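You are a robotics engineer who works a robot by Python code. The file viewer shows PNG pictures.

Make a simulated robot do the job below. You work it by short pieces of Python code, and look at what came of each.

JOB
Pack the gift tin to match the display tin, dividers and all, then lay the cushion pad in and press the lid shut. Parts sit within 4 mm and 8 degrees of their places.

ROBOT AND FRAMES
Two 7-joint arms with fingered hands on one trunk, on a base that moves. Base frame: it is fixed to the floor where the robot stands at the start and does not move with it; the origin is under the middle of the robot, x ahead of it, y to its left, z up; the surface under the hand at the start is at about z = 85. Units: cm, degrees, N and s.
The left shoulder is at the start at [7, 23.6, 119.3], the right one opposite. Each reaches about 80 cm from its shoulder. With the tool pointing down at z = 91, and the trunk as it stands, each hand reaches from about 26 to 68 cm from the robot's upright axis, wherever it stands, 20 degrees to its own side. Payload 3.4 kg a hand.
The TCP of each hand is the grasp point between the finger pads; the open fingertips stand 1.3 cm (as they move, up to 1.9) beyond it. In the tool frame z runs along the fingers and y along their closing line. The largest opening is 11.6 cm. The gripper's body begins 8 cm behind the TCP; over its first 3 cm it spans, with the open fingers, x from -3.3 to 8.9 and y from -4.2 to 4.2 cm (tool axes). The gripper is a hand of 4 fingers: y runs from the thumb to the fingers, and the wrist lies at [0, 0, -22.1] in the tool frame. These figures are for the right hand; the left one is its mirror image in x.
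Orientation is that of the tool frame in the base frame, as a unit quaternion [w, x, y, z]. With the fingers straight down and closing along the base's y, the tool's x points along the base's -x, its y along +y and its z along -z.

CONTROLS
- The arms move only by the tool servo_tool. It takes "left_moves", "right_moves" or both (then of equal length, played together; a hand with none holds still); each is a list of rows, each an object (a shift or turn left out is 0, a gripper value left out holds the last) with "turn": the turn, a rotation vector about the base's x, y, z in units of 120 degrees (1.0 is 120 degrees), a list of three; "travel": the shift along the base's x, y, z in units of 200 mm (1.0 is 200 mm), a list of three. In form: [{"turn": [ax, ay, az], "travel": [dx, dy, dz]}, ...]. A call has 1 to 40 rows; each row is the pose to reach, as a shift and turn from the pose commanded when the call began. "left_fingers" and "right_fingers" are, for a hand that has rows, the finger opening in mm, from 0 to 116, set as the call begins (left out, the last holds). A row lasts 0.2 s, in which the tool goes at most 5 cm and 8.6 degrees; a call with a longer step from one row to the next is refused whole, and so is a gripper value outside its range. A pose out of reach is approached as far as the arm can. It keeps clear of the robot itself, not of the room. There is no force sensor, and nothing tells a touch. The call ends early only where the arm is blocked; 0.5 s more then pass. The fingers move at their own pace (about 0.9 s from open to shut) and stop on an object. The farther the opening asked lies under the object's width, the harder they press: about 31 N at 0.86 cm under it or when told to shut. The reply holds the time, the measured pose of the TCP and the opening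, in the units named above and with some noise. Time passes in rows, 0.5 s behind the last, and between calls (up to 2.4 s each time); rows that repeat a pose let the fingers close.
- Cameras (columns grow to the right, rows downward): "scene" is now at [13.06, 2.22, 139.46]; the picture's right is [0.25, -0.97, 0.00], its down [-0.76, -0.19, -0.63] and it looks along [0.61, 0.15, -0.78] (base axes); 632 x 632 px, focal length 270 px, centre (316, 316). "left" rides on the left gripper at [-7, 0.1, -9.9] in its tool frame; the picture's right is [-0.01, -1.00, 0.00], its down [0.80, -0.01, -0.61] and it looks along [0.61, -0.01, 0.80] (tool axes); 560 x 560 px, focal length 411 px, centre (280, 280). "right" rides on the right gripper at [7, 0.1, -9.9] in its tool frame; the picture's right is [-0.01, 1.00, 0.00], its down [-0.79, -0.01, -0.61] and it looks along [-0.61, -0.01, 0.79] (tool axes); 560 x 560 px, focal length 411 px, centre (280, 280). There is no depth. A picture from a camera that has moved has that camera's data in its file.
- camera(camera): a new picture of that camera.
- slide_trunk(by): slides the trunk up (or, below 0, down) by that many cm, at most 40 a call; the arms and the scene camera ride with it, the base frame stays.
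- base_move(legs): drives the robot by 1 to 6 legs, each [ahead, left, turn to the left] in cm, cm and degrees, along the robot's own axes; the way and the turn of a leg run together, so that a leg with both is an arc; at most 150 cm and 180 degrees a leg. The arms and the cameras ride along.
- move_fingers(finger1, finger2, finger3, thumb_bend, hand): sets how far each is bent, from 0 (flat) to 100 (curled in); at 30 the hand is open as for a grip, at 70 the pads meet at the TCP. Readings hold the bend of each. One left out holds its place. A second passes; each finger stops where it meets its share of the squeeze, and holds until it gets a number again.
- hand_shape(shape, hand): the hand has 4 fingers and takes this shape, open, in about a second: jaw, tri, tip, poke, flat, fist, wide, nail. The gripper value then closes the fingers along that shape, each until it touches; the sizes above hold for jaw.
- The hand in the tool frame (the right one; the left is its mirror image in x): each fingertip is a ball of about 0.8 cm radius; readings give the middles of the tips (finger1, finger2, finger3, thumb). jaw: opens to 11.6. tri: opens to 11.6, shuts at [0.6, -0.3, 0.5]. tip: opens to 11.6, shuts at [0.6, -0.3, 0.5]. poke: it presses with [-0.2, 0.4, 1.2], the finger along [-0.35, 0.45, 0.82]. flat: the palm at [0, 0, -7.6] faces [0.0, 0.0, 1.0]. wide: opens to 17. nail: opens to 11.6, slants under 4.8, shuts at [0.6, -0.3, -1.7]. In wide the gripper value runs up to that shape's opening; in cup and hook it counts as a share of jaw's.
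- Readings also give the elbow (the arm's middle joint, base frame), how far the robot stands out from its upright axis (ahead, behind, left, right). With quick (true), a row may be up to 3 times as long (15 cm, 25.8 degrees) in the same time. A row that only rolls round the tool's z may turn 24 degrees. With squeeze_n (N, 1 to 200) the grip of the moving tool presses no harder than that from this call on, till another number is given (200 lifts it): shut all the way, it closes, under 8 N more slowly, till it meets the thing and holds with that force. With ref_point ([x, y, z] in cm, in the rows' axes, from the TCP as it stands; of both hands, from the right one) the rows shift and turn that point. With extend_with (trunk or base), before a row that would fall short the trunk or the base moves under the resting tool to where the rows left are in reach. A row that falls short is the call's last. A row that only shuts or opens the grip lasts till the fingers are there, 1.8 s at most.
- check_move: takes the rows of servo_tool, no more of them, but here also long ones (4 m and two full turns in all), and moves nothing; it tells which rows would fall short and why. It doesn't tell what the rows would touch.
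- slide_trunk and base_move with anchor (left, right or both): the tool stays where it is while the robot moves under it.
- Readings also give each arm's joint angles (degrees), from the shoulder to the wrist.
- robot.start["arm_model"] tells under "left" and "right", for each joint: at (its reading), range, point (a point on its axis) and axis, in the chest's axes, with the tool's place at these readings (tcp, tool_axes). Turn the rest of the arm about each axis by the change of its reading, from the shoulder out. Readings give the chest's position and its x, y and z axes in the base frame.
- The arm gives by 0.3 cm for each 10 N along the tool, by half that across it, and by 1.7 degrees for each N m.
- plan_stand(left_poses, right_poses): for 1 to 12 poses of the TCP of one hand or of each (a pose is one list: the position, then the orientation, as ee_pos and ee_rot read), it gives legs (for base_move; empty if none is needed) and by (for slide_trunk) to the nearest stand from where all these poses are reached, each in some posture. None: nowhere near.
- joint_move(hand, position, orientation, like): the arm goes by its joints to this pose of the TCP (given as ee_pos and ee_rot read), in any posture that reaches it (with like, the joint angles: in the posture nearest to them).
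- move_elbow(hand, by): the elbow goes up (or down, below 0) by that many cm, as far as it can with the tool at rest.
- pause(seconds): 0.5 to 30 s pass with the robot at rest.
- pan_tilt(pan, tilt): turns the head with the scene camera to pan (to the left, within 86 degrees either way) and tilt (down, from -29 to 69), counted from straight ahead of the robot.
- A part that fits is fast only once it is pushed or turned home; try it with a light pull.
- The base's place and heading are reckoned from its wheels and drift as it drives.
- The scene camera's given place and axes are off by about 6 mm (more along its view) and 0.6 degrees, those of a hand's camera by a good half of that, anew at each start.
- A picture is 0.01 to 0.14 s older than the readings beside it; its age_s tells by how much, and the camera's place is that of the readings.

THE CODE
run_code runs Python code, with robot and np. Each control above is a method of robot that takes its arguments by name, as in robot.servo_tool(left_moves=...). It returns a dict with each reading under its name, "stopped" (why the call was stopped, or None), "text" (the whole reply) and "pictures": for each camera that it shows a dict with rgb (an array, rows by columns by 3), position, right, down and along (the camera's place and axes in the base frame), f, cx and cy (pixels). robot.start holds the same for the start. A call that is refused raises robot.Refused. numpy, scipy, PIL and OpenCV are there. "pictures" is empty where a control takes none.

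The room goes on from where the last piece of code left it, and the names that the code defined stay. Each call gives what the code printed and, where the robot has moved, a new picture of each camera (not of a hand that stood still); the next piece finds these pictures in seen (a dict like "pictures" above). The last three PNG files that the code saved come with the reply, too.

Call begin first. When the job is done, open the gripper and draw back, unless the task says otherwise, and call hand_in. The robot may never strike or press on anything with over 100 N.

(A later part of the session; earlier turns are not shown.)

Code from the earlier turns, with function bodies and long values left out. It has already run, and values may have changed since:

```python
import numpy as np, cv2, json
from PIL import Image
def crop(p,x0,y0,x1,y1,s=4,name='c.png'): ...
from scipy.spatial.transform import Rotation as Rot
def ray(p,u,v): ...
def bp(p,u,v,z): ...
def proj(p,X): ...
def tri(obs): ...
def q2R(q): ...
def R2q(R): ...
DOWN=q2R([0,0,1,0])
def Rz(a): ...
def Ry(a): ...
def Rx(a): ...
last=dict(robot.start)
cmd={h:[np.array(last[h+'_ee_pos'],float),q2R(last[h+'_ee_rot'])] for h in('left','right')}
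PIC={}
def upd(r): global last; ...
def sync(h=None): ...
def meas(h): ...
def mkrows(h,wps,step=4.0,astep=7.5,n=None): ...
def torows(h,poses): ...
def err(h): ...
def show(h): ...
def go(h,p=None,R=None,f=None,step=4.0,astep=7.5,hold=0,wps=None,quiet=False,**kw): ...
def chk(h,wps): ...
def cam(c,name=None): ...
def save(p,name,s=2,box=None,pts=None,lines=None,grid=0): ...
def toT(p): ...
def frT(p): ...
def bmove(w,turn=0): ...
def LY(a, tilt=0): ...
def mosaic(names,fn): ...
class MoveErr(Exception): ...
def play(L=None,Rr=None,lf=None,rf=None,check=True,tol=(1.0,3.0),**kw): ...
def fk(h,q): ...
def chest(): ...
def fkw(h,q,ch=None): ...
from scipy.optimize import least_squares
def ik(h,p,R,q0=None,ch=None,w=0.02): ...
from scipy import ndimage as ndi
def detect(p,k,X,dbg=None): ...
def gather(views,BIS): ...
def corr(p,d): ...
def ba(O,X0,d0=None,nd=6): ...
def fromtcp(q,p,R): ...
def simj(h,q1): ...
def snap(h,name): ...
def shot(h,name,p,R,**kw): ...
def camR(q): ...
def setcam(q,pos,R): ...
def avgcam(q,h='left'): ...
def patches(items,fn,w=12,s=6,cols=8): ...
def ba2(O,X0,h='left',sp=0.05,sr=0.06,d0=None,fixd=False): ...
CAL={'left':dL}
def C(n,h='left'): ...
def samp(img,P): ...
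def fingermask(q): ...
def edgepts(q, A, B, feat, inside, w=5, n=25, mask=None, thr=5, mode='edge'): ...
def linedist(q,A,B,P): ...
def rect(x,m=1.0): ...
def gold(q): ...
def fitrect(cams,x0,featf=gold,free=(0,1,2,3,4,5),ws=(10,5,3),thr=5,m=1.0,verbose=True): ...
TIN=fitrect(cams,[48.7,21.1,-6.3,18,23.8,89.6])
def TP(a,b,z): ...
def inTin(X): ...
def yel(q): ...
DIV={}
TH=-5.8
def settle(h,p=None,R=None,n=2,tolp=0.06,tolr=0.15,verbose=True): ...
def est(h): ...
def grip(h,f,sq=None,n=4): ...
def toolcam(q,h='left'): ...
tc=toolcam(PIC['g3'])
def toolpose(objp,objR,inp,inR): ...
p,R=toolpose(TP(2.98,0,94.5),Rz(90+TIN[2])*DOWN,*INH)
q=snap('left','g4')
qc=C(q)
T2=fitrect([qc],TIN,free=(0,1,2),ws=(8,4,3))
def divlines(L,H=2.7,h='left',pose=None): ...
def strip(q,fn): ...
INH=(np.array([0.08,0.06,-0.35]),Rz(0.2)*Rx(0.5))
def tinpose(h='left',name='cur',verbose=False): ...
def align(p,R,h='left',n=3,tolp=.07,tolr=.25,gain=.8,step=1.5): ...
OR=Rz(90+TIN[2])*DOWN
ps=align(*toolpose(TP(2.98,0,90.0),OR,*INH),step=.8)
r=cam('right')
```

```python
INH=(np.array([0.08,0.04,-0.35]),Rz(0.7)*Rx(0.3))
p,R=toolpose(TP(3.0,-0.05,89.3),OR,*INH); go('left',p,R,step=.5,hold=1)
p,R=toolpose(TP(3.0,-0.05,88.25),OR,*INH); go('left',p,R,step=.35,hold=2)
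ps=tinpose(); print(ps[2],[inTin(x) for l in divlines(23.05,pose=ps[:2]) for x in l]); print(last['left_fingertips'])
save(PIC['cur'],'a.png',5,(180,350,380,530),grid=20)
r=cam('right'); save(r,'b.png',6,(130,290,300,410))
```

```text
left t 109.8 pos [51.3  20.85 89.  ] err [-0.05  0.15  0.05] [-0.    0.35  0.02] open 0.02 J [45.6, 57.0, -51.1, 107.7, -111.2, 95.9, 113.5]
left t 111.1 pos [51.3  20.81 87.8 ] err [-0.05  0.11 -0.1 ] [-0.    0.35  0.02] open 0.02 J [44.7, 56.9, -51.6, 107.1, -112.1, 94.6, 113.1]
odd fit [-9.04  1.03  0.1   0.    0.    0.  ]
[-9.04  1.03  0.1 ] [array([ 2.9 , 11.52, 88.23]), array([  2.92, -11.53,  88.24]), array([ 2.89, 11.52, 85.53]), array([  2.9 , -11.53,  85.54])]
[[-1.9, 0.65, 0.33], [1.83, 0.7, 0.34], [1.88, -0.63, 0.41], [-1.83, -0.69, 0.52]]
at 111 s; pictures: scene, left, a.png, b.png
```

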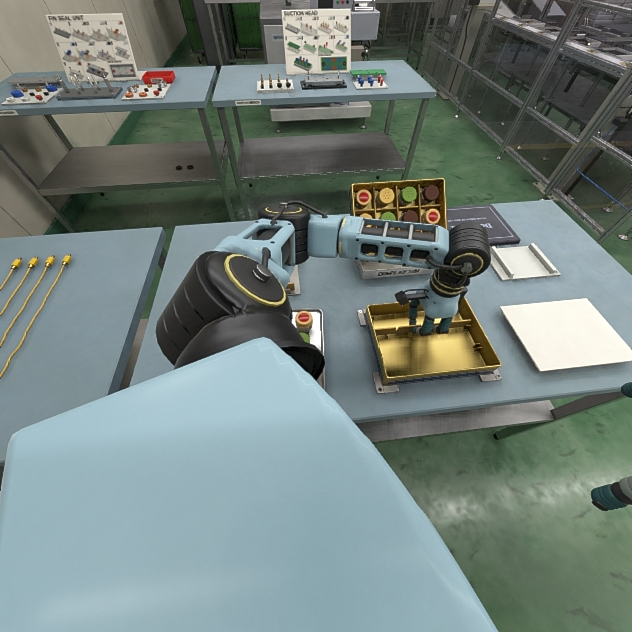

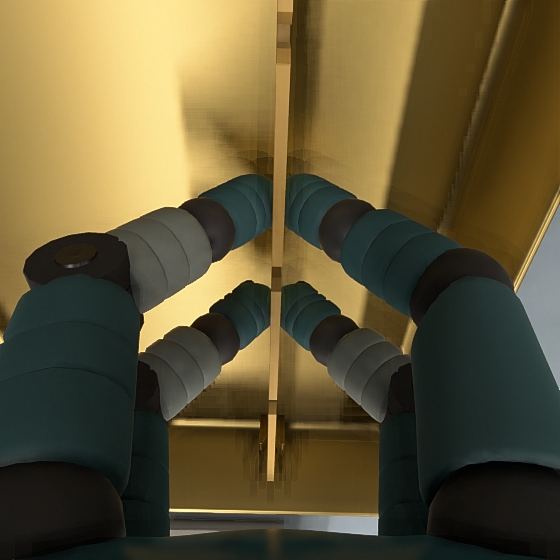

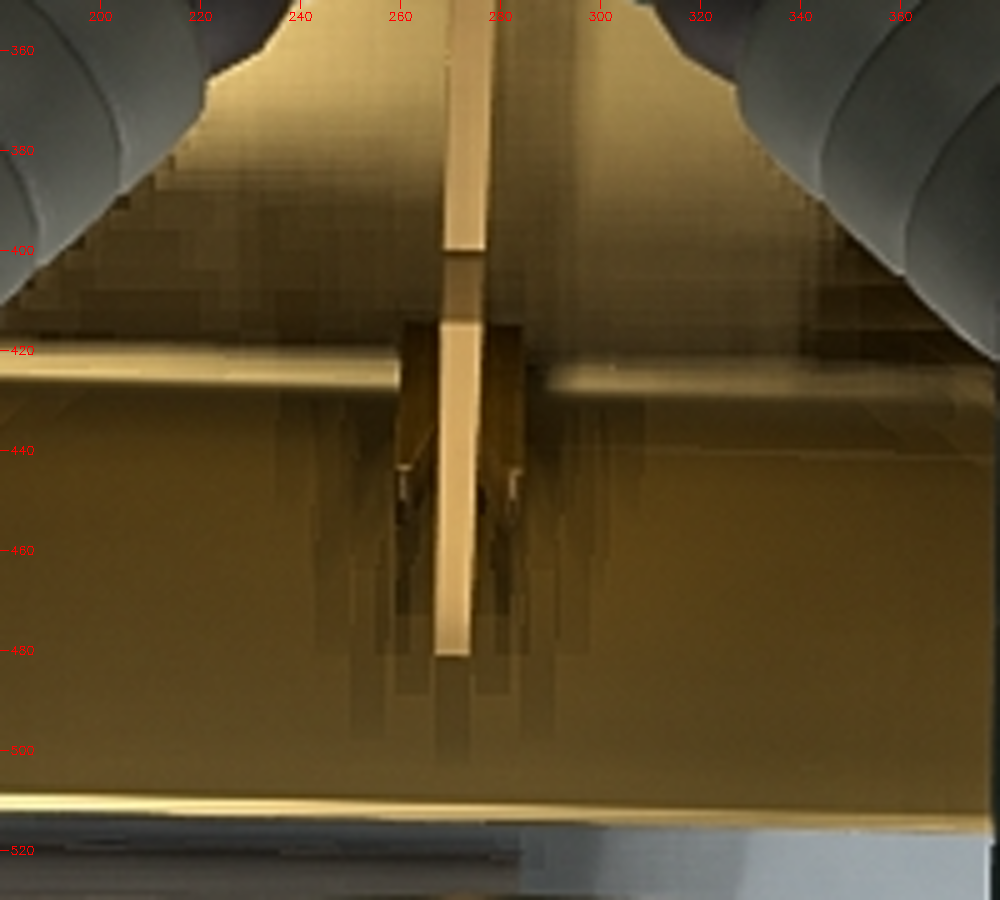

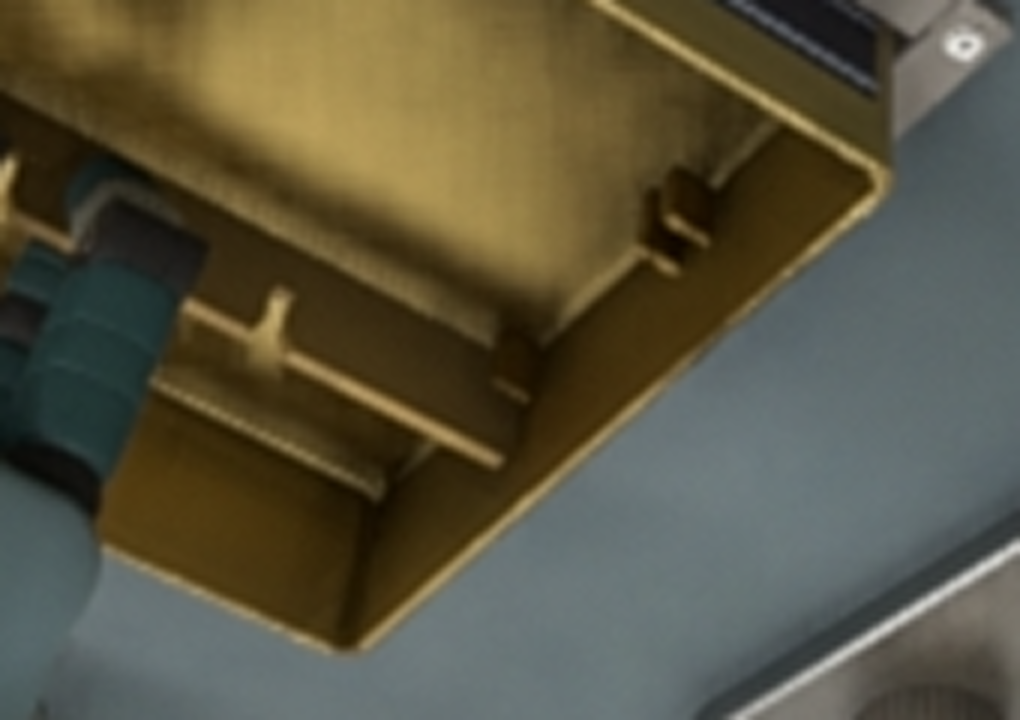

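```python
def dz(h,d,**kw): return go(h,cmd[h][0]+[0,0,d],None,**kw)
dz('left',-0.22,hold=2); snap('left','g5')
grip('left',12,n=4); snap('left','g6')
dz('left',4,step=1.5); go('left',TP(0,0,99),LY(90),f=70,hold=3)
q=snap('left','g7')
ims=[cv2.resize(PIC[n]['rgb'][380:530,220:320],None,fx=4,fy=4,interpolation=cv2.INTER_CUBIC) for n in('cur','g5','g6')]
Image.fromarray(np.hstack(ims)).save('a.png')
save(C(q),'b.png',2,grid=50,lines=[(TP(2.98,-11.5,88.05),TP(2.98,11.5,88.05))],pts=[TP(2.98,y,88.05) for y in(-6,0,6)])
```

```text
left t 112.1 pos [51.22 20.71 87.65] err [-0.13  0.01 -0.03] [-0.    0.35  0.02] open 0.02 J [44.4, 56.7, -51.8, 106.9, -112.4, 94.2, 113.1]
open 1.37 tips [[-1.96, 1.45, 0.44], [1.94, 1.55, 0.35], [1.84, -1.39, 0.36], [-1.85, -1.32, 0.34]] err [-0.14 -0.04 -0.01] [-0.    0.35  0.02]
left t 114.9 pos [51.25 20.82 91.63] err [-0.1   0.12 -0.05] [-0.    0.35  0.02] open 1.37 J [48.0, 57.3, -49.4, 108.8, -108.9, 99.4, 114.1]
left t 116.0 pos [48.42 21.17 99.  ] err [0.1  0.19 0.  ] [0.01 0.16 0.21] open 6.96 J [61.4, 56.1, -53.1, 113.2, -99.9, 107.1, 121.9]
at 116 s; pictures: scene, left, a.png, b.png
```

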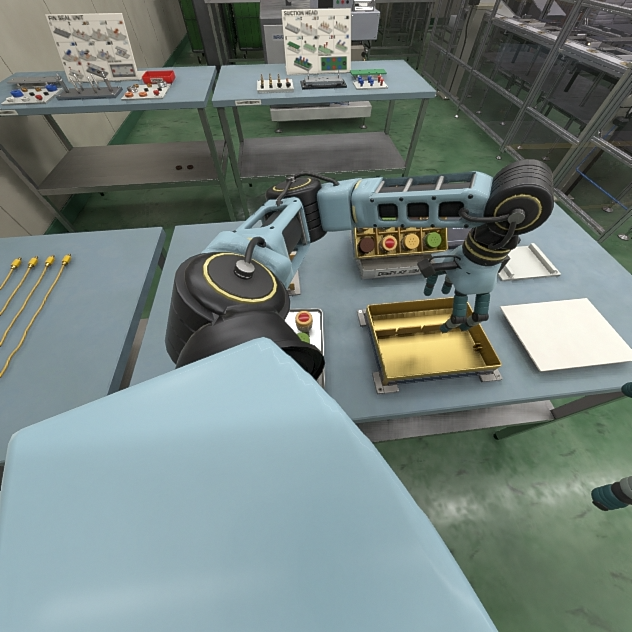

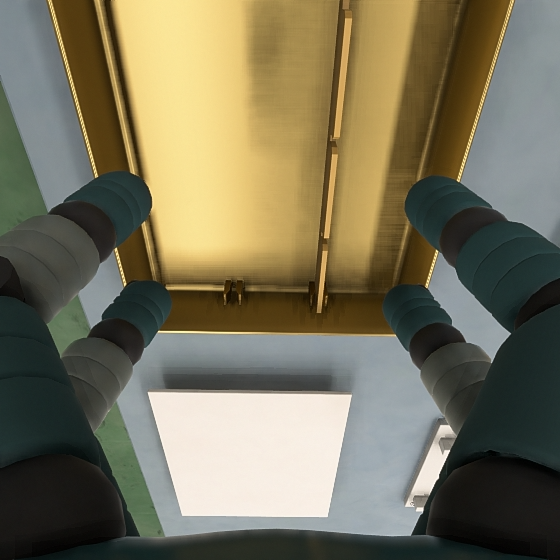

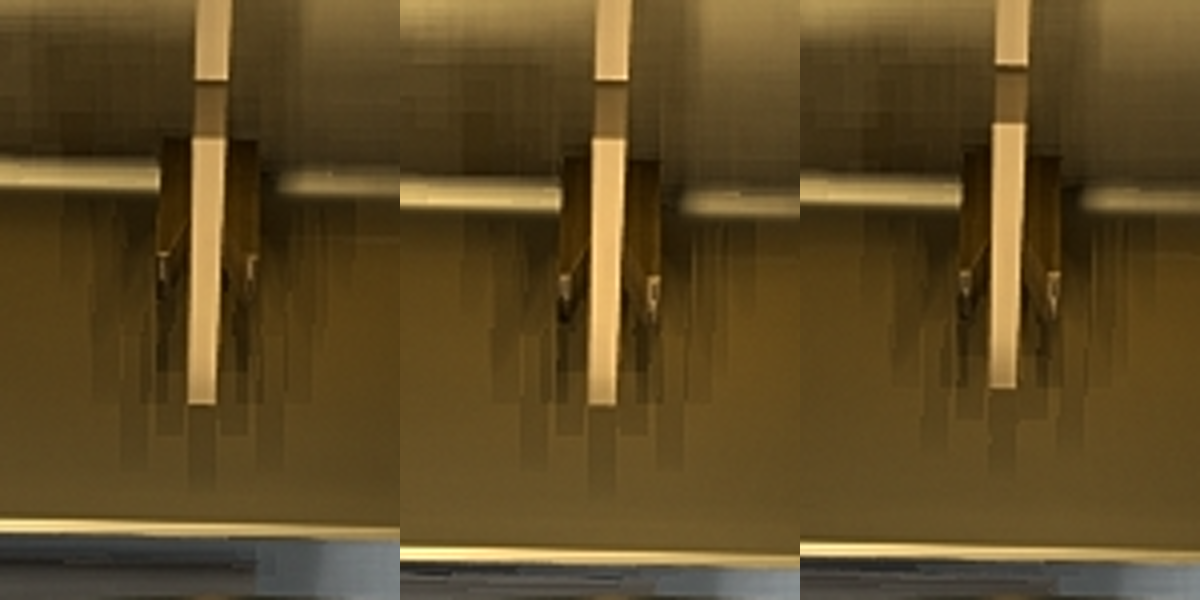

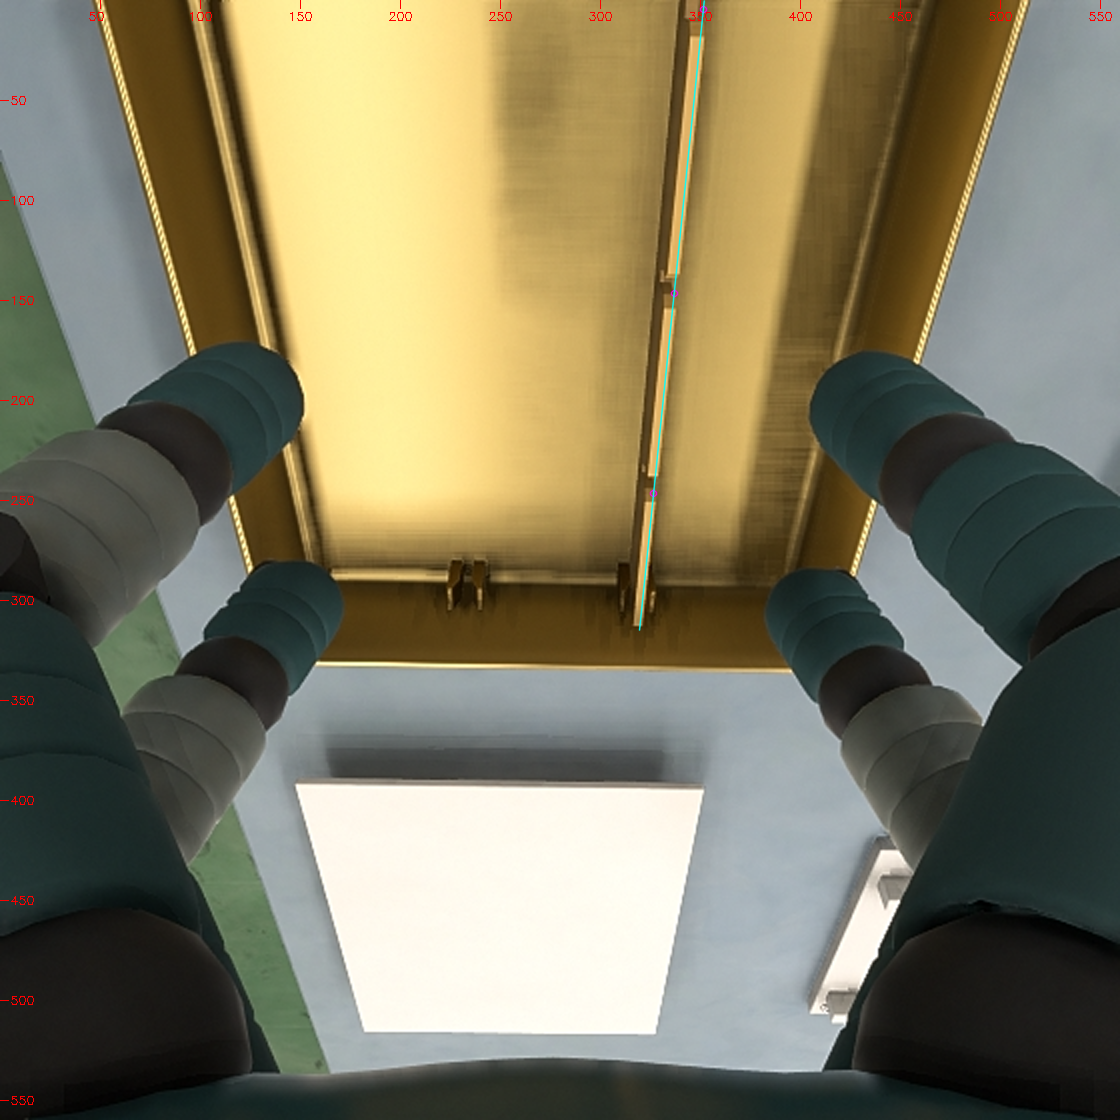

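```python
c=DIV['L2'][0]
wp=[([53,28,98],LY(90)),([62,42,97],None),([c[0],c[1],94],None)]
chk('left',wp+[([c[0],c[1],87.7],None)])
go('left',wps=wp,f=14,step=3,hold=3); print(last['left_elbow'])
def divfit(c,L,h='left',ya=TH):
    """offset of a racked divider's top edge in the current picture"""
    q=snap(h,'cur'); qc=corr(avgcam(q,h),CAL[h]); f=yel(qc); M=fingermask(qc)
    ax=Rz(ya).apply([0,1,0]); dn=Rz(ya).apply([1,0,0]); y=np.zeros(2)
    for w in(9,4):
        ln=lambda y,s:(c-ax*L/2*.95+dn*(y[0]+s*.15),c+ax*L/2*.95+dn*(y[1]+s*.15))
        obs=[(s,edgepts(qc,*ln(y,s),f,-s*dn,w=w,mask=M,n=50,thr=12)) for s in(-1,1)]
        y=least_squares(lambda y:np.concatenate([linedist(qc,*ln(y,s),P) for s,P in obs]),y,loss='soft_l1',f_scale=.7).x
    return y,[len(P) for s,P in obs]
print(divfit(c,23.05)); pm,Rm=est('left'); print(pm-cmd['left'][0])
```

```text
every row is in reach
left fingertips at the last pose, as now bent (base frame): [[77.2, 57.2, 87.2], [76.9, 53.4, 87.2], [85.4, 52.6, 87.3], [85.8, 56.4, 87.2]]
left t 120.1 pos [81.13 54.93 93.93] err [-0.26  0.14 -0.07] [-0.15  0.17  0.12] open 1.33 J [58.1, 126.9, -84.5, 98.8, -73.3, 67.4, 40.8]
[59.75, 73.48, 127.06]
(array([-0.08, -0.07]), [38, 38])
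[-0.28  0.13 -0.08]
at 120 s; pictures: scene, left
```

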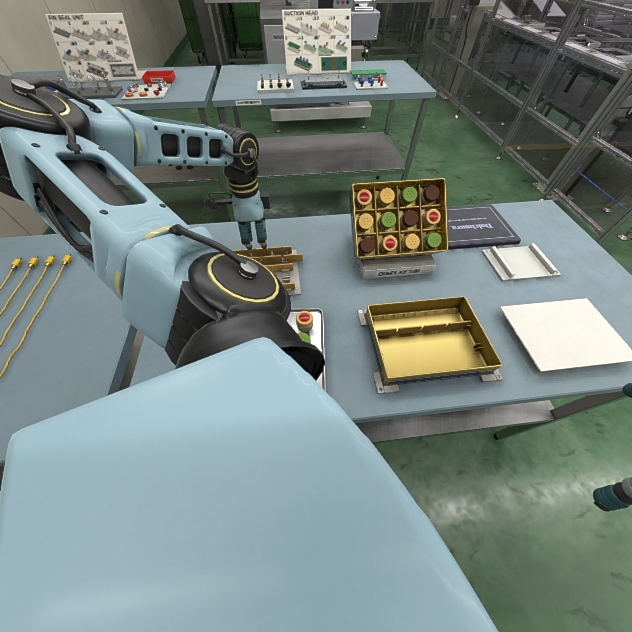

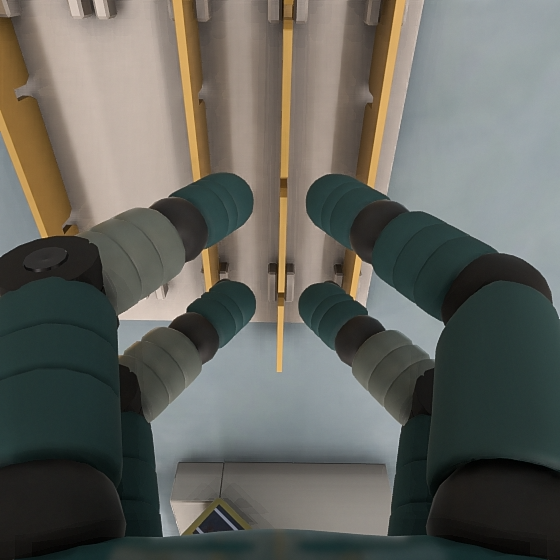

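```python
def nudge(h,e,er=None,n=4):
    p,R=cmd[h]; cmd[h]=[p-np.array(e),R if er is None else Rot.from_rotvec(-np.array(er))*R]
    play(**{('L' if h=='left' else 'Rr'):[(p,R)]*n},check=False)
def pickdiv(k,along=0.0,zg=87.7):
    c=DIV[k][0]; L=23.05 if k[0]=='L' else 17.25; ax=Rz(TH).apply([0,1,0]); dn=Rz(TH).apply([1,0,0])
    for z in(92,89.6,zg):
        p=np.r_[c[:2],z]+ax*along
        go('left',p,LY(90),step=1.2,hold=2,quiet=True)
        for i in range(2):
            y,n=divfit(c,L); pm,Rm=est('left')
            e=p+dn*(y.mean()+0.03)-pm; ya=-np.degrees((y[1]-y[0])/L/.95); er=(Rz(ya)*LY(90)*Rm.inv()).as_rotvec()
            print(' z',z,'fit',y,n,'err',-e,-np.degrees(er))
            if abs(y).max()>.4: raise MoveErr('fit')
            if abs(e@dn)<.07 and np.linalg.norm(e)<.15: break
            if i==0: nudge('left',e*.75,er*.5)
    snap('left','p1')
    grip('left',0,12,n=6); snap('left','p2')
    dz('left',2.6,step=.8,quiet=True); go('left',np.r_[cmd['left'][0][:2],96],None,step=2,hold=2); snap('left','p3'); print(last['left_fingertips'])
def strip(q,fn):
    ims=[]
    for y0 in(0,140,245,370):
        save(q,'/tmp/tmp.png',8,(258,y0,298,y0+120),grid=10); ims.append(np.array(Image.open('/tmp/tmp.png')))
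    Image.fromarray(np.hstack(ims)).save(fn)
pickdiv('L2'); mosaic(['p1','p2'],'a.png'); strip(PIC['p3'],'b.png')
```

```text
z 92 fit [0.02 0.02] [38, 38] err [-0.2   0.16 -0.04] [-0.09  0.29  0.2 ]
 z 92 fit [0.01 0.01] [38, 38] err [-0.03  0.07  0.04] [-0.07  0.25  0.22]
 z 89.6 fit [0.05 0.04] [38, 37] err [-0.   -0.06 -0.01] [-0.14  0.26  0.21]
 z 87.7 fit [-0.04 -0.06] [38, 38] err [ 0.01 -0.04  0.09] [-0.14  0.25  0.23]
open 0.0 tips [[-1.92, 0.68, 0.48], [1.85, 0.65, 0.52], [1.82, -0.67, 0.41], [-1.91, -0.65, 0.51]] err [-0.02 -0.02  0.07] [-0.07  0.25  0.21]
left t 128.0 pos [81.36 54.77 96.1 ] err [-0.03 -0.02  0.1 ] [0.   0.   0.12] open 0.0 J [57.9, 128.1, -81.0, 98.8, -72.5, 70.8, 40.7]
[[-1.92, 0.68, 0.48], [1.85, 0.65, 0.52], [1.93, -0.67, 0.34], [-1.91, -0.65, 0.51]]
at 128 s; pictures: scene, left, a.png, tmp.png, b.png
```

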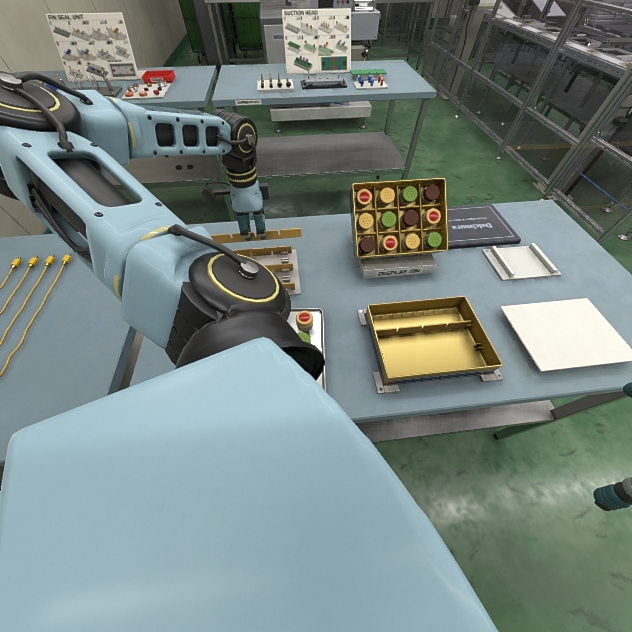

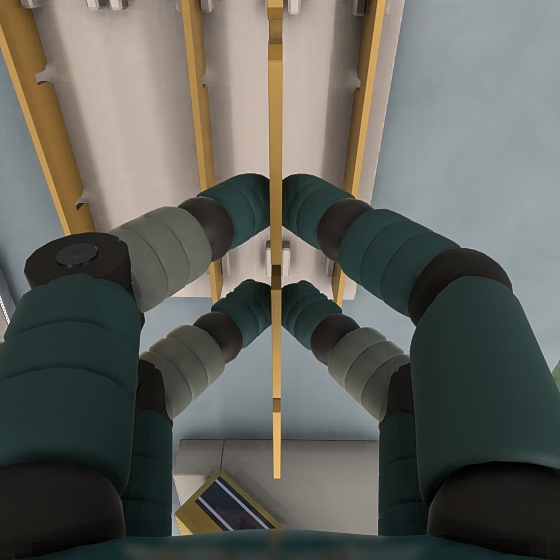

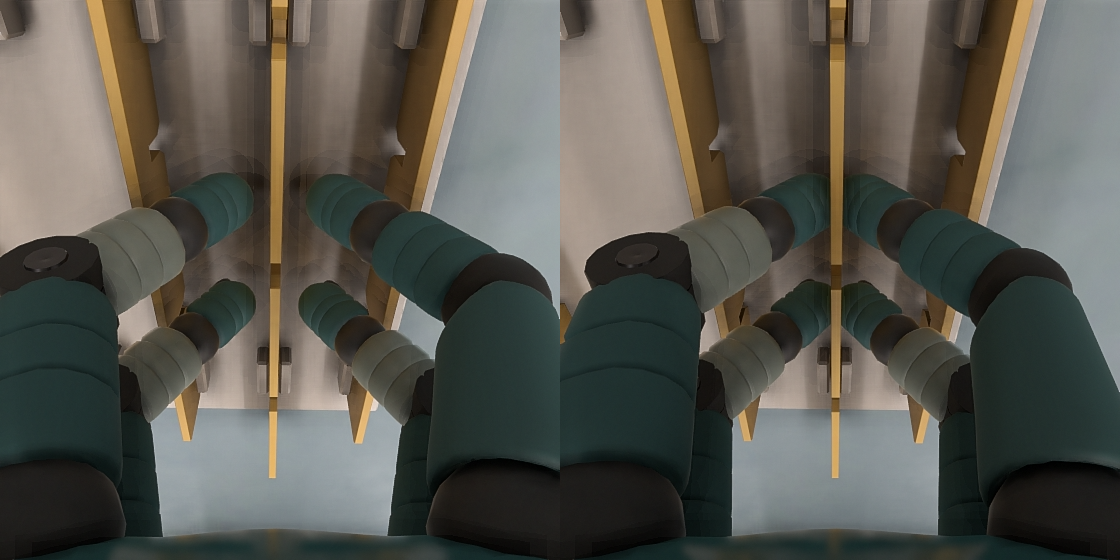

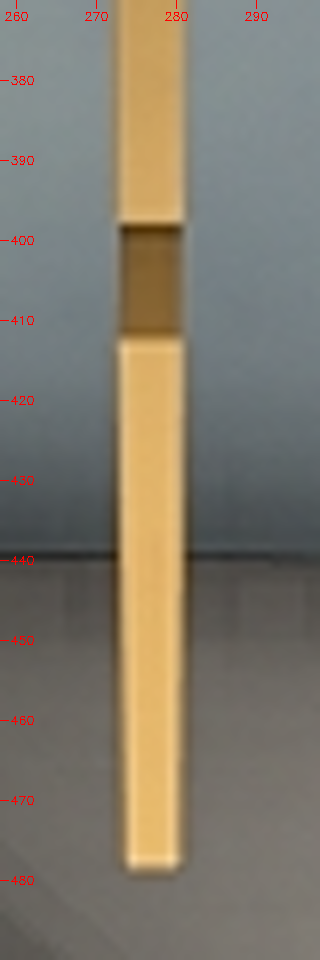

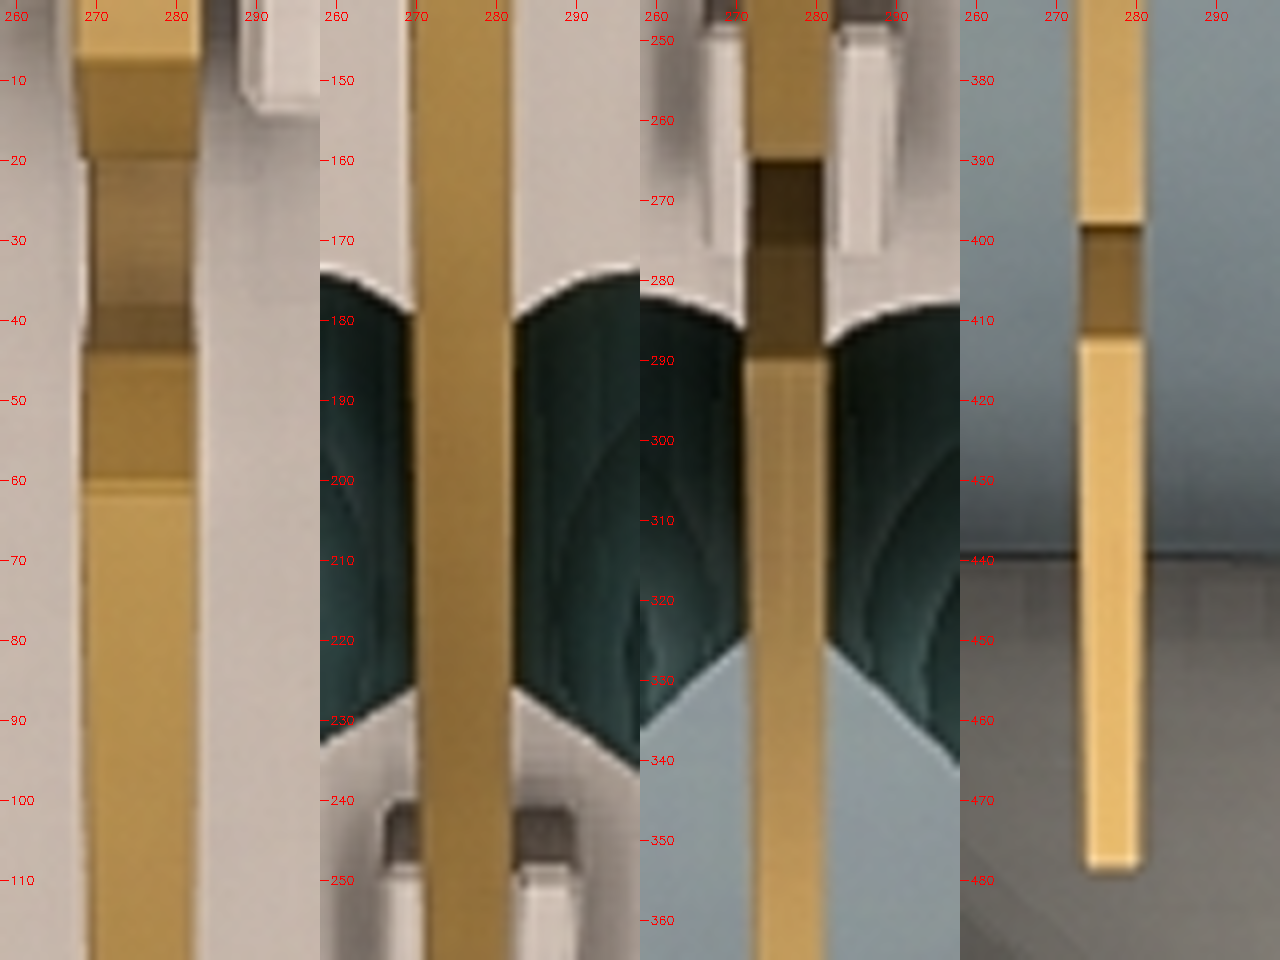

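```python
def inhand(q,zt,x0,x1,h='left'):
    tc=toolcam(q,h); im=q['rgb'].astype(float); best=None
    xs=np.linspace(x0,x1,60)
    G=np.sqrt(sum(ndi.gaussian_filter(im[...,i],(1,.7),order=(0,1))**2 for i in range(3))); G=np.sqrt(G)
    for y0 in np.arange(-.4,.4,.01):
        for s in np.radians(np.arange(-2,2.01,.1)):
            P=np.concatenate([np.c_[xs,y0+s*xs+e,xs*0+zt] for e in(-.153,.153)])
            sc=samp(G,proj(tc,P)).sum()
            if best is None or sc>best[0]: best=(sc,y0,np.degrees(s))
    return best[1:]
print(inhand(PIC['g3'],-.35,-6.3,11),inhand(PIC['g4'],-.35,-6.3,11),inhand(PIC['p3'],-.3,-6.3,11))
print([bp(tc,u,v,-.3) for u,v in[(275,7.5),(275,60),(276,264.7),(276,289.7),(277,398),(277,412.3),(277,478.5)]])
def setinh(x,zt,x0,x1):
    global INH
    y0,ya=inhand(snap('left','cur'),zt,x0,x1); INH=(np.array([x,y0+np.radians(ya)*x,zt]),Rz(ya)); print('in hand',INH[0],ya)
INH=(np.array([0.05,0.04,-0.3]),Rz(-0.6))
p,R=toolpose(TP(-2.98,0,94.5),OR,*INH)
go('left',wps=[([72,52,97],None),([62,42,97],None),([52,28,97],None),(p,R)],step=3,hold=3)
setinh(0.05,-.3,-6.3,11)
ps=align(*toolpose(TP(-2.98,0,92.8),OR,*INH),tolp=.1); print([inTin(x) for l in divlines(23.05,pose=ps) for x in l])
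setinh(0.05,-.3,-6.3,11)
ps=align(*toolpose(TP(-2.98,0,90.0),OR,*INH),step=.8,n=1,tolp=.1,gain=.6); print([inTin(x) for l in divlines(23.05,pose=ps) for x in l]); show('left')
setinh(0.05,-.3,-6.3,11)
save(PIC['cur'],'a.png',5,(180,330,380,510),grid=20)
r=cam('right'); save(r,'b.png',6,(130,280,300,410))
```

```text
(np.float64(0.11000000000000043), np.float64(-0.09999999999999831)) (np.float64(0.060000000000000386), np.float64(0.20000000000000195)) (np.float64(0.04000000000000037), np.float64(-0.6999999999999988))
[array([-6.39,  0.12, -0.3 ]), array([-5.49,  0.12, -0.3 ]), array([-0.36,  0.05, -0.3 ]), array([ 0.54,  0.04, -0.3 ]), array([ 5.64, -0.05, -0.3 ]), array([ 6.51, -0.05, -0.3 ]), array([11.51, -0.11, -0.3 ])]
left t 132.5 pos [45.29 21.29 94.16] err [-0.11 -0.04 -0.04] [-0.25 -0.07  0.27] open 0.0 J [57.4, 53.3, -57.8, 115.2, -105.6, 102.2, 125.7]
in hand [ 0.05  0.03 -0.3 ] -0.7999999999999989
  align 0 err [ 0.04 -0.11 -0.04] [-0.14 -0.14 -0.14] fit [-0.06  0.04  0.2 ]
  align 1 err [-0.03  0.02  0.02] [-0.24 -0.14 -0.  ] fit [-0.01  0.01  0.07]
[array([-3.01, 11.54, 92.77]), array([ -3.01, -11.51,  92.87]), array([-3.  , 11.53, 90.07]), array([ -3.  , -11.52,  90.17])]
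in hand [ 0.05  0.03 -0.3 ] -0.7999999999999989
  align 0 err [0.01 0.04 0.01] [-0.2  -0.09 -0.1 ] fit [-0.02  0.02  0.12]
[array([-2.96, 11.57, 89.97]), array([ -3.  , -11.48,  90.05]), array([-2.95, 11.56, 87.27]), array([ -2.99, -11.49,  87.35])]
left t 136.0 pos [45.41 21.41 89.64] err [ 0.02  0.08 -0.06] [-0.25 -0.07  0.06] open 0.0 J [53.0, 53.6, -60.6, 113.6, -110.3, 96.5, 123.7]
in hand [ 0.05  0.03 -0.3 ] -0.7999999999999989
at 136 s; pictures: scene, left, a.png, b.png
```

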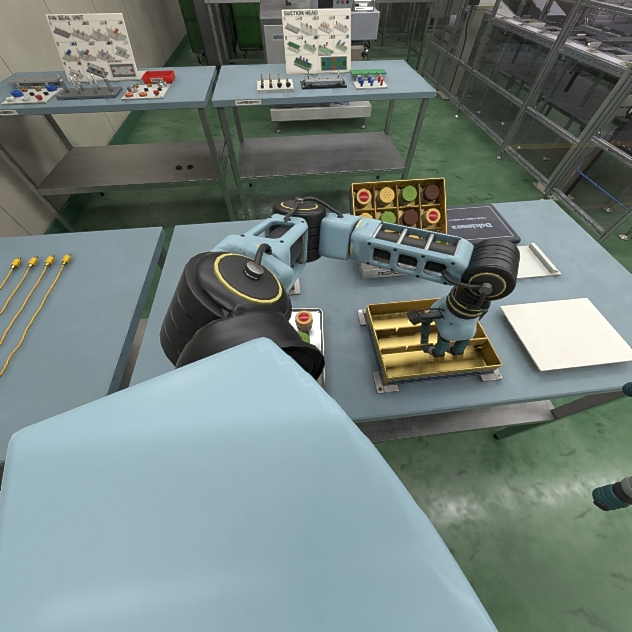

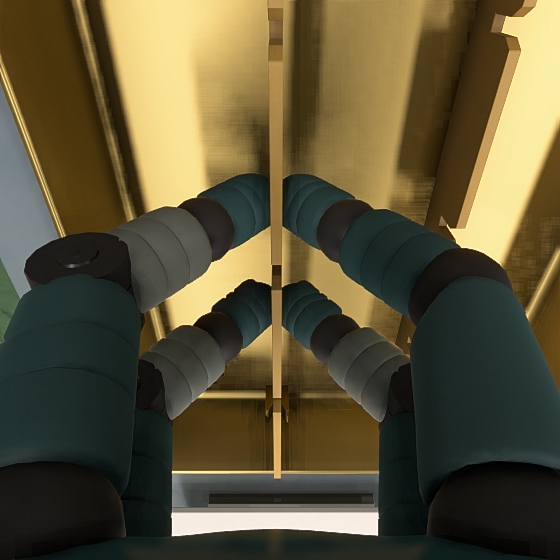

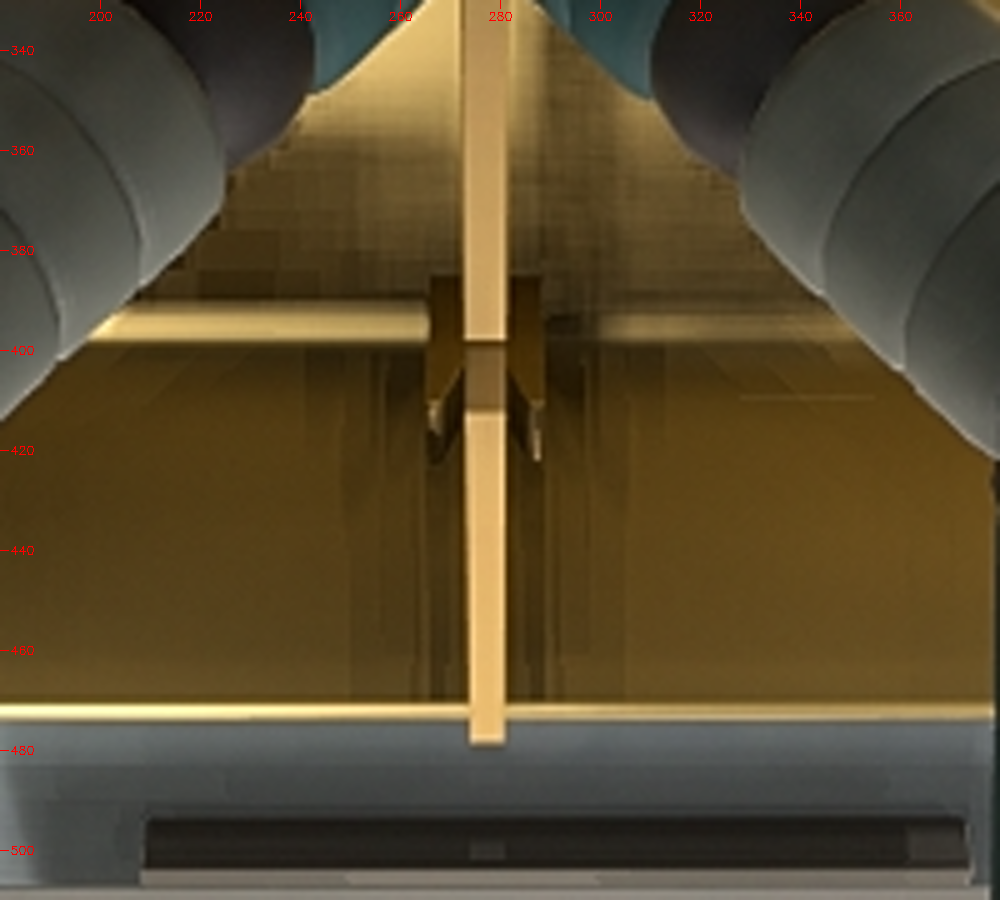

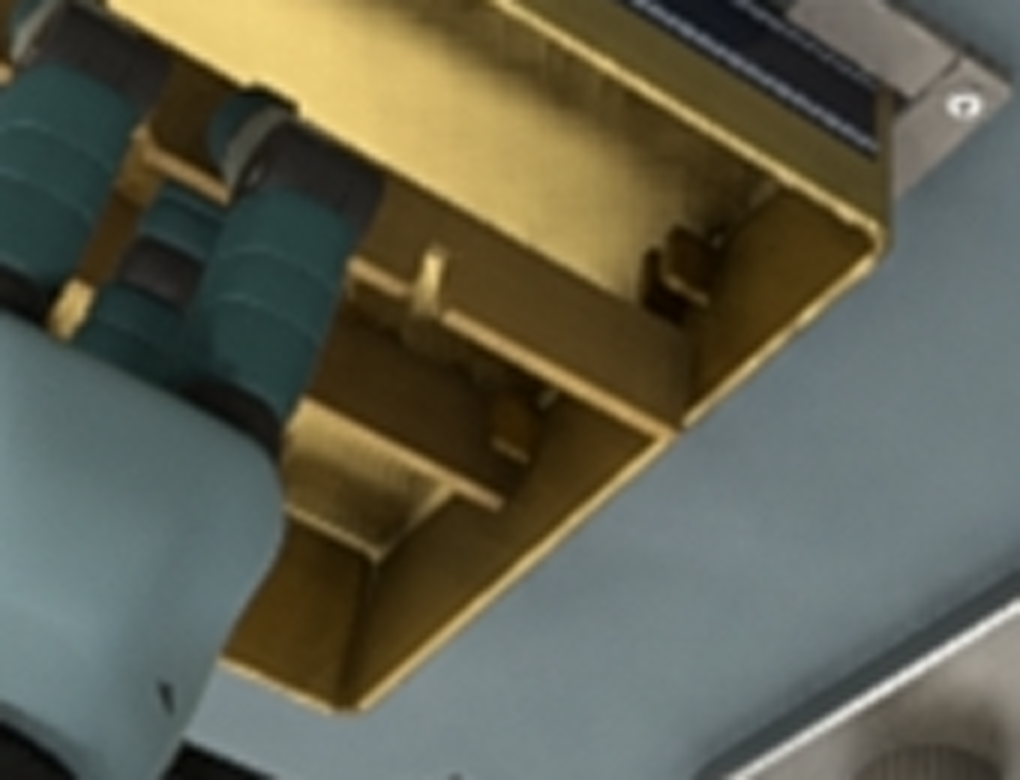

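```python
dz('left',-2.05,step=.35,hold=2); snap('left','g5')
grip('left',12,n=4); snap('left','g6')
dz('left',4,step=1.5); go('left',TP(0,0,99),LY(90),f=100,hold=3)
snap('left','g7')
shot('left','g8',TP(3,0,100),LY(0)); show('left')
ims=[cv2.resize(PIC[n]['rgb'][380:530,220:320],None,fx=4,fy=4,interpolation=cv2.INTER_CUBIC) for n in('g5','g6')]
Image.fromarray(np.hstack(ims)).save('a.png')
save(C('g8'),'b.png',3,(80,30,480,330),grid=20,pts=[TP(x,y,87.85) for y in(-5.95,0,5.95) for x in(-2.98,2.98)])
```

```text
left t 137.7 pos [45.47 21.41 87.6 ] err [ 0.08  0.08 -0.05] [-0.25 -0.07  0.06] open 0.0 J [51.1, 53.4, -61.9, 112.5, -112.5, 94.0, 123.1]
open 1.28 tips [[-1.8, 1.38, 0.42], [1.84, 1.4, 0.48], [1.95, -1.5, 0.41], [-1.88, -1.34, 0.52]] err [ 0.09  0.09 -0.04] [-0.25 -0.07  0.06]
left t 140.4 pos [45.54 21.33 91.79] err [ 0.15 -0.    0.14] [-0.25 -0.07  0.06] open 1.28 J [54.7, 53.8, -59.0, 114.5, -108.2, 99.0, 124.0]
left t 141.4 pos [48.58 20.98 99.03] err [ 0.26 -0.    0.03] [ 0.15 -0.17  0.21] open 10.14 J [64.6, 57.0, -56.8, 112.4, -98.6, 105.7, 121.6]
left t 144.5 pos [ 51.38  20.76 100.01] err [0.07 0.08 0.01] [ 0.22 -0.13  0.07] open 10.13 J [67.2, 59.8, -57.7, 109.5, -97.0, 105.5, 26.8]
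at 145 s; pictures: scene, left, a.png, b.png
```

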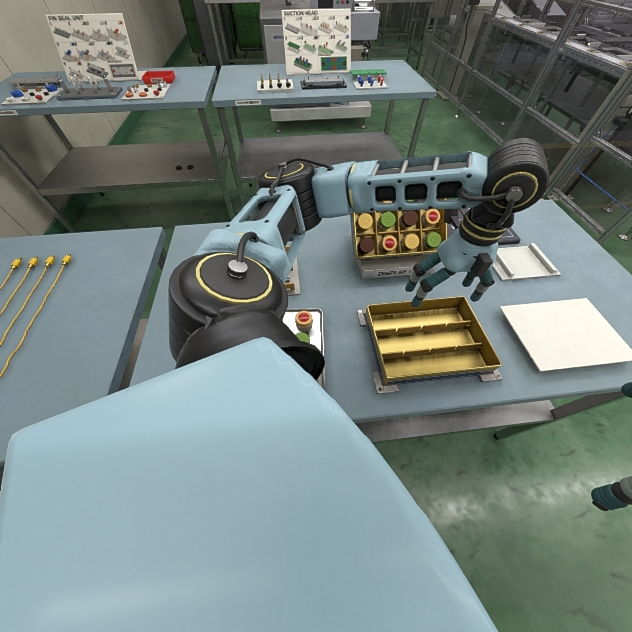

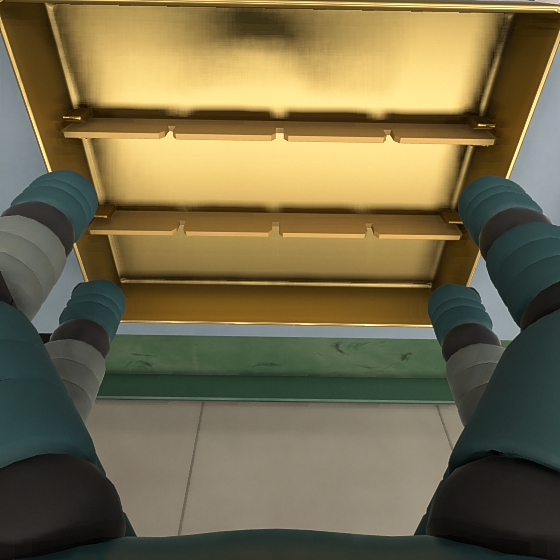

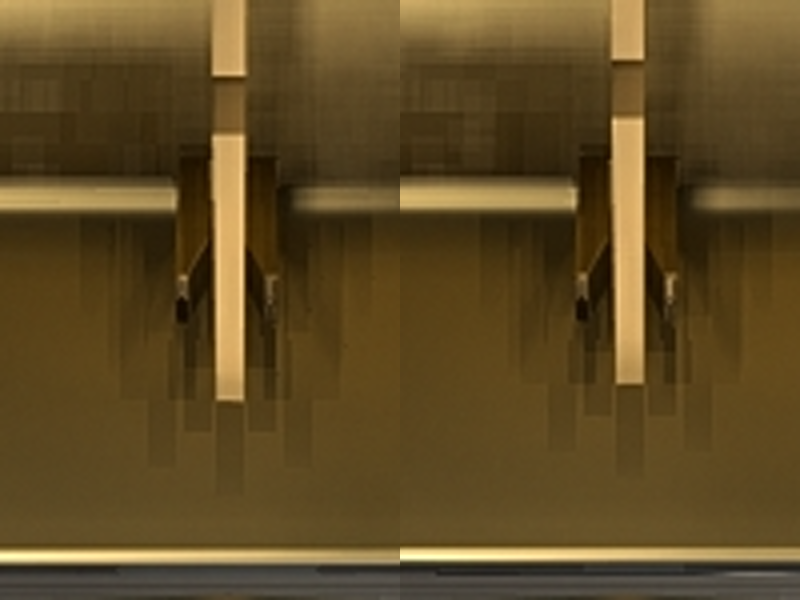

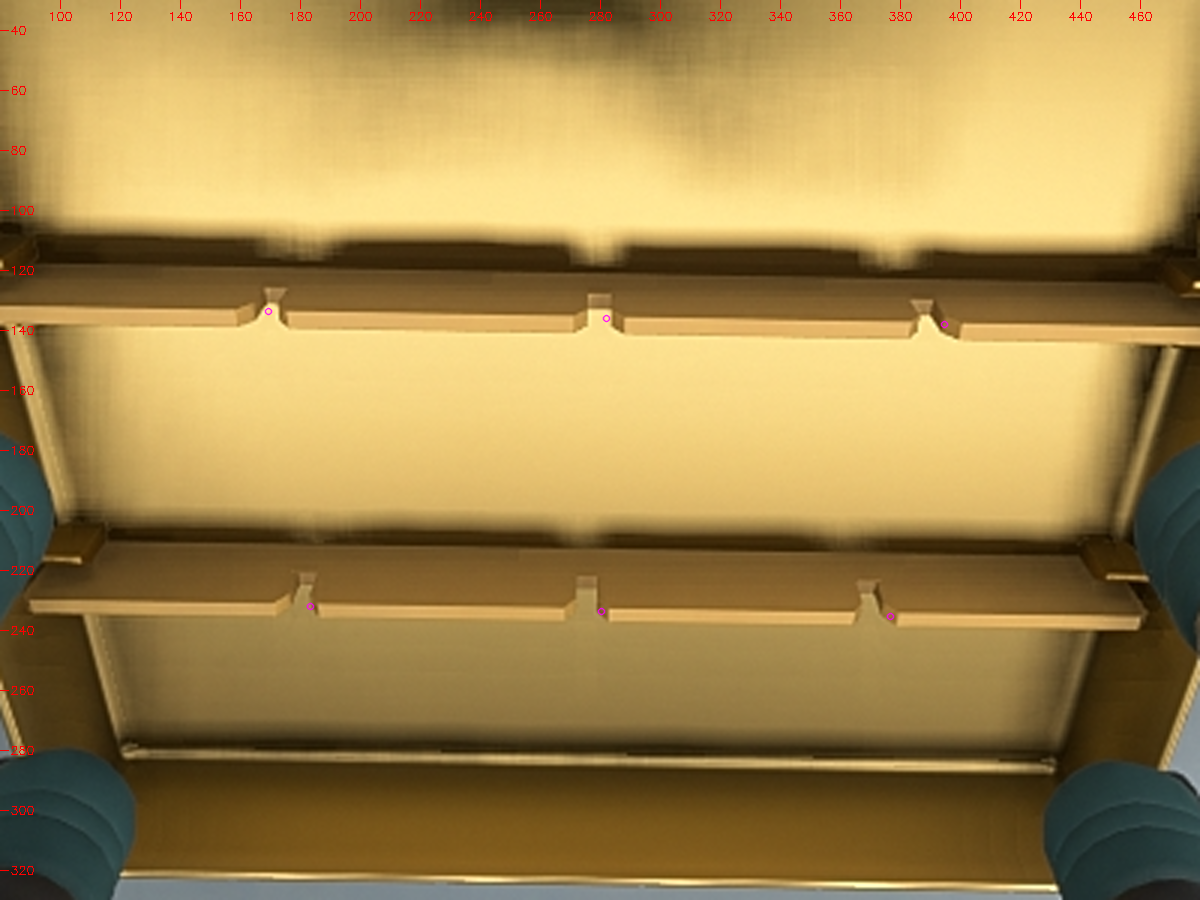

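```python
def tincam(n,h='left',verbose=True):
    qc=corr(avgcam(PIC[n],h),CAL[h]); T2=fitrect([qc],TIN,free=(0,1,2),ws=(8,4,3),verbose=verbose)
    if verbose: print('fit',(T2-TIN)[:3])
    dR=Rz(TIN[2]-T2[2]); c1=np.r_[TIN[:2],0]; c2=np.r_[T2[:2],0]
    return setcam(qc,c1+dR.apply(qc['position']-c2),dR*camR(qc))
q=tincam('g8')
for z in(87.85,):
    print([inTin(bp(q,u,v,z)) for u,v in[(167.5,136),(279.7,138.5),(391.8,140.5),(179,233.5),(275.7,235),(372,236.5)]])
    print([inTin(bp(q,u,v,z)) for u,v in[(63,134),(495,142),(89.5,232),(461,237.5)]])
q=tincam('g7'); save(q,'a.png',3,(170,0,400,350),grid=20,pts=[TP(x,y,87.85) for y in(-5.95,0,5.95) for x in(-2.98,2.98)])
save(PIC['g8'],'b.png',4,(0,0,560,70),grid=20)
```

```text
[(0, 23, 0.0), (2, 12, -1.2), (3, 12, 1.1)]
fit [ 0.02  0.12 -0.05]
[array([ 2.85,  5.94, 87.85]), array([ 2.83,  0.01, 87.85]), array([ 2.84, -5.95, 87.85]), array([-3.1 ,  6.11, 87.85]), array([-3.09,  0.15, 87.85]), array([-3.08, -5.8 , 87.85])]
[array([ 2.86, 11.45, 87.85]), array([  2.86, -11.45,  87.85]), array([-3.1 , 11.61, 87.85]), array([ -3.04, -11.3 ,  87.85])]
[(0, 16, 0.8), (1, 19, -0.6), (2, 25, 0.0)]
fit [-0.03  0.13 -0.02]
at 145 s; pictures: a.png
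```

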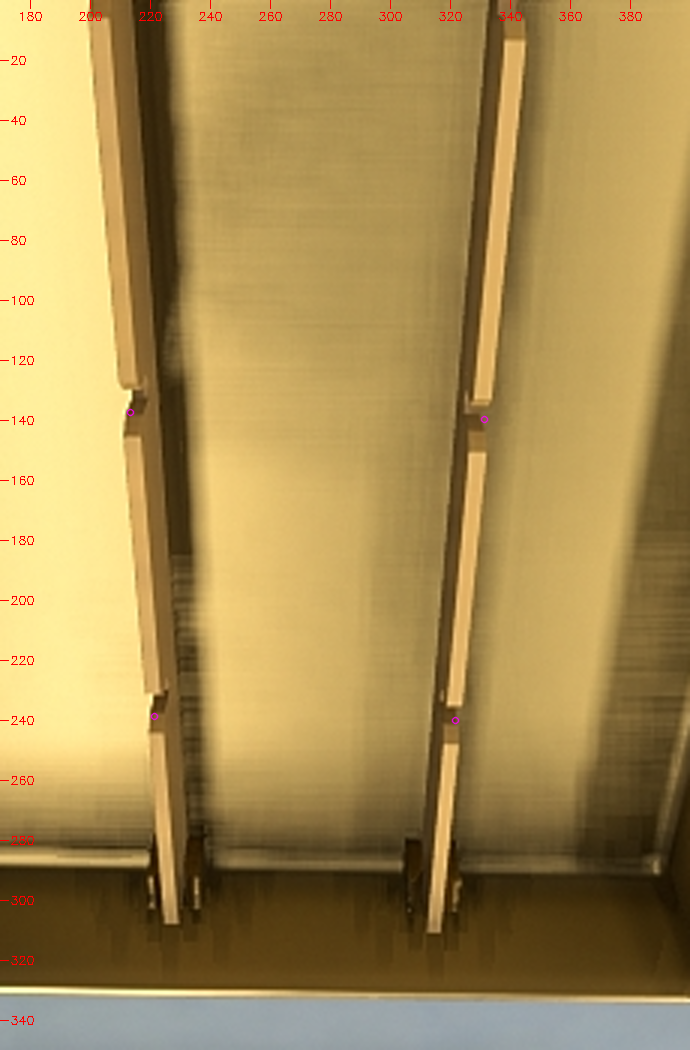

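```python
def torack(k,along):
    c=DIV[k][0]+Rz(TH).apply([0,along,0])
    go('left',wps=[([53,28,98],LY(60)),([62,42,97],LY(90)),([c[0],c[1],94],None)],f=14,step=3,hold=2)
torack('S1',2.9)
pickdiv('S1',along=2.9,zg=87.8); mosaic(['p1','p2'],'a.png'); strip(PIC['p3'],'b.png')
```

```text
left t 149.4 pos [71.31 58.8  93.92] err [ 0.05  0.06 -0.08] [0.25 0.23 0.05] open 1.29 J [62.1, 145.8, -90.6, 124.4, -79.4, 63.9, 47.3]
 z 92 fit [-0.  0.] [50, 50] err [-0.06  0.09  0.06] [0.3  0.24 0.05]
 z 89.6 fit [-0.04 -0.03] [50, 50] err [-0.1   0.11  0.02] [0.32 0.18 0.07]
 z 89.6 fit [-0.08 -0.06] [50, 50] err [ 0.03 -0.05  0.07] [-0.3  -0.13  0.07]
 z 87.8 fit [-0.07 -0.06] [50, 50] err [ 0.09 -0.02  0.11] [-0.31 -0.02  0.1 ]
 z 87.8 fit [0. 0.] [50, 50] err [-0.02 -0.03  0.01] [ 0.34 -0.11  0.06]
open 0.0 tips [[-1.86, 0.74, 0.31], [1.9, 0.67, 0.5], [1.88, -0.58, 0.38], [-1.92, -0.66, 0.41]] err [0.17 0.01 0.05] [ 0.4  -0.1   0.05]
left t 158.9 pos [71.45 58.42 96.03] err [ 0.19 -0.32  0.03] [ 0.15 -0.17  0.53] open 0.0 J [71.7, 146.8, -88.9, 124.9, -82.7, 73.9, 49.0]
[[-1.86, 0.74, 0.31], [1.9, 0.67, 0.5], [1.88, -0.58, 0.38], [-1.92, -0.66, 0.41]]
at 159 s; pictures: scene, left, a.png, tmp.png, b.png
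```

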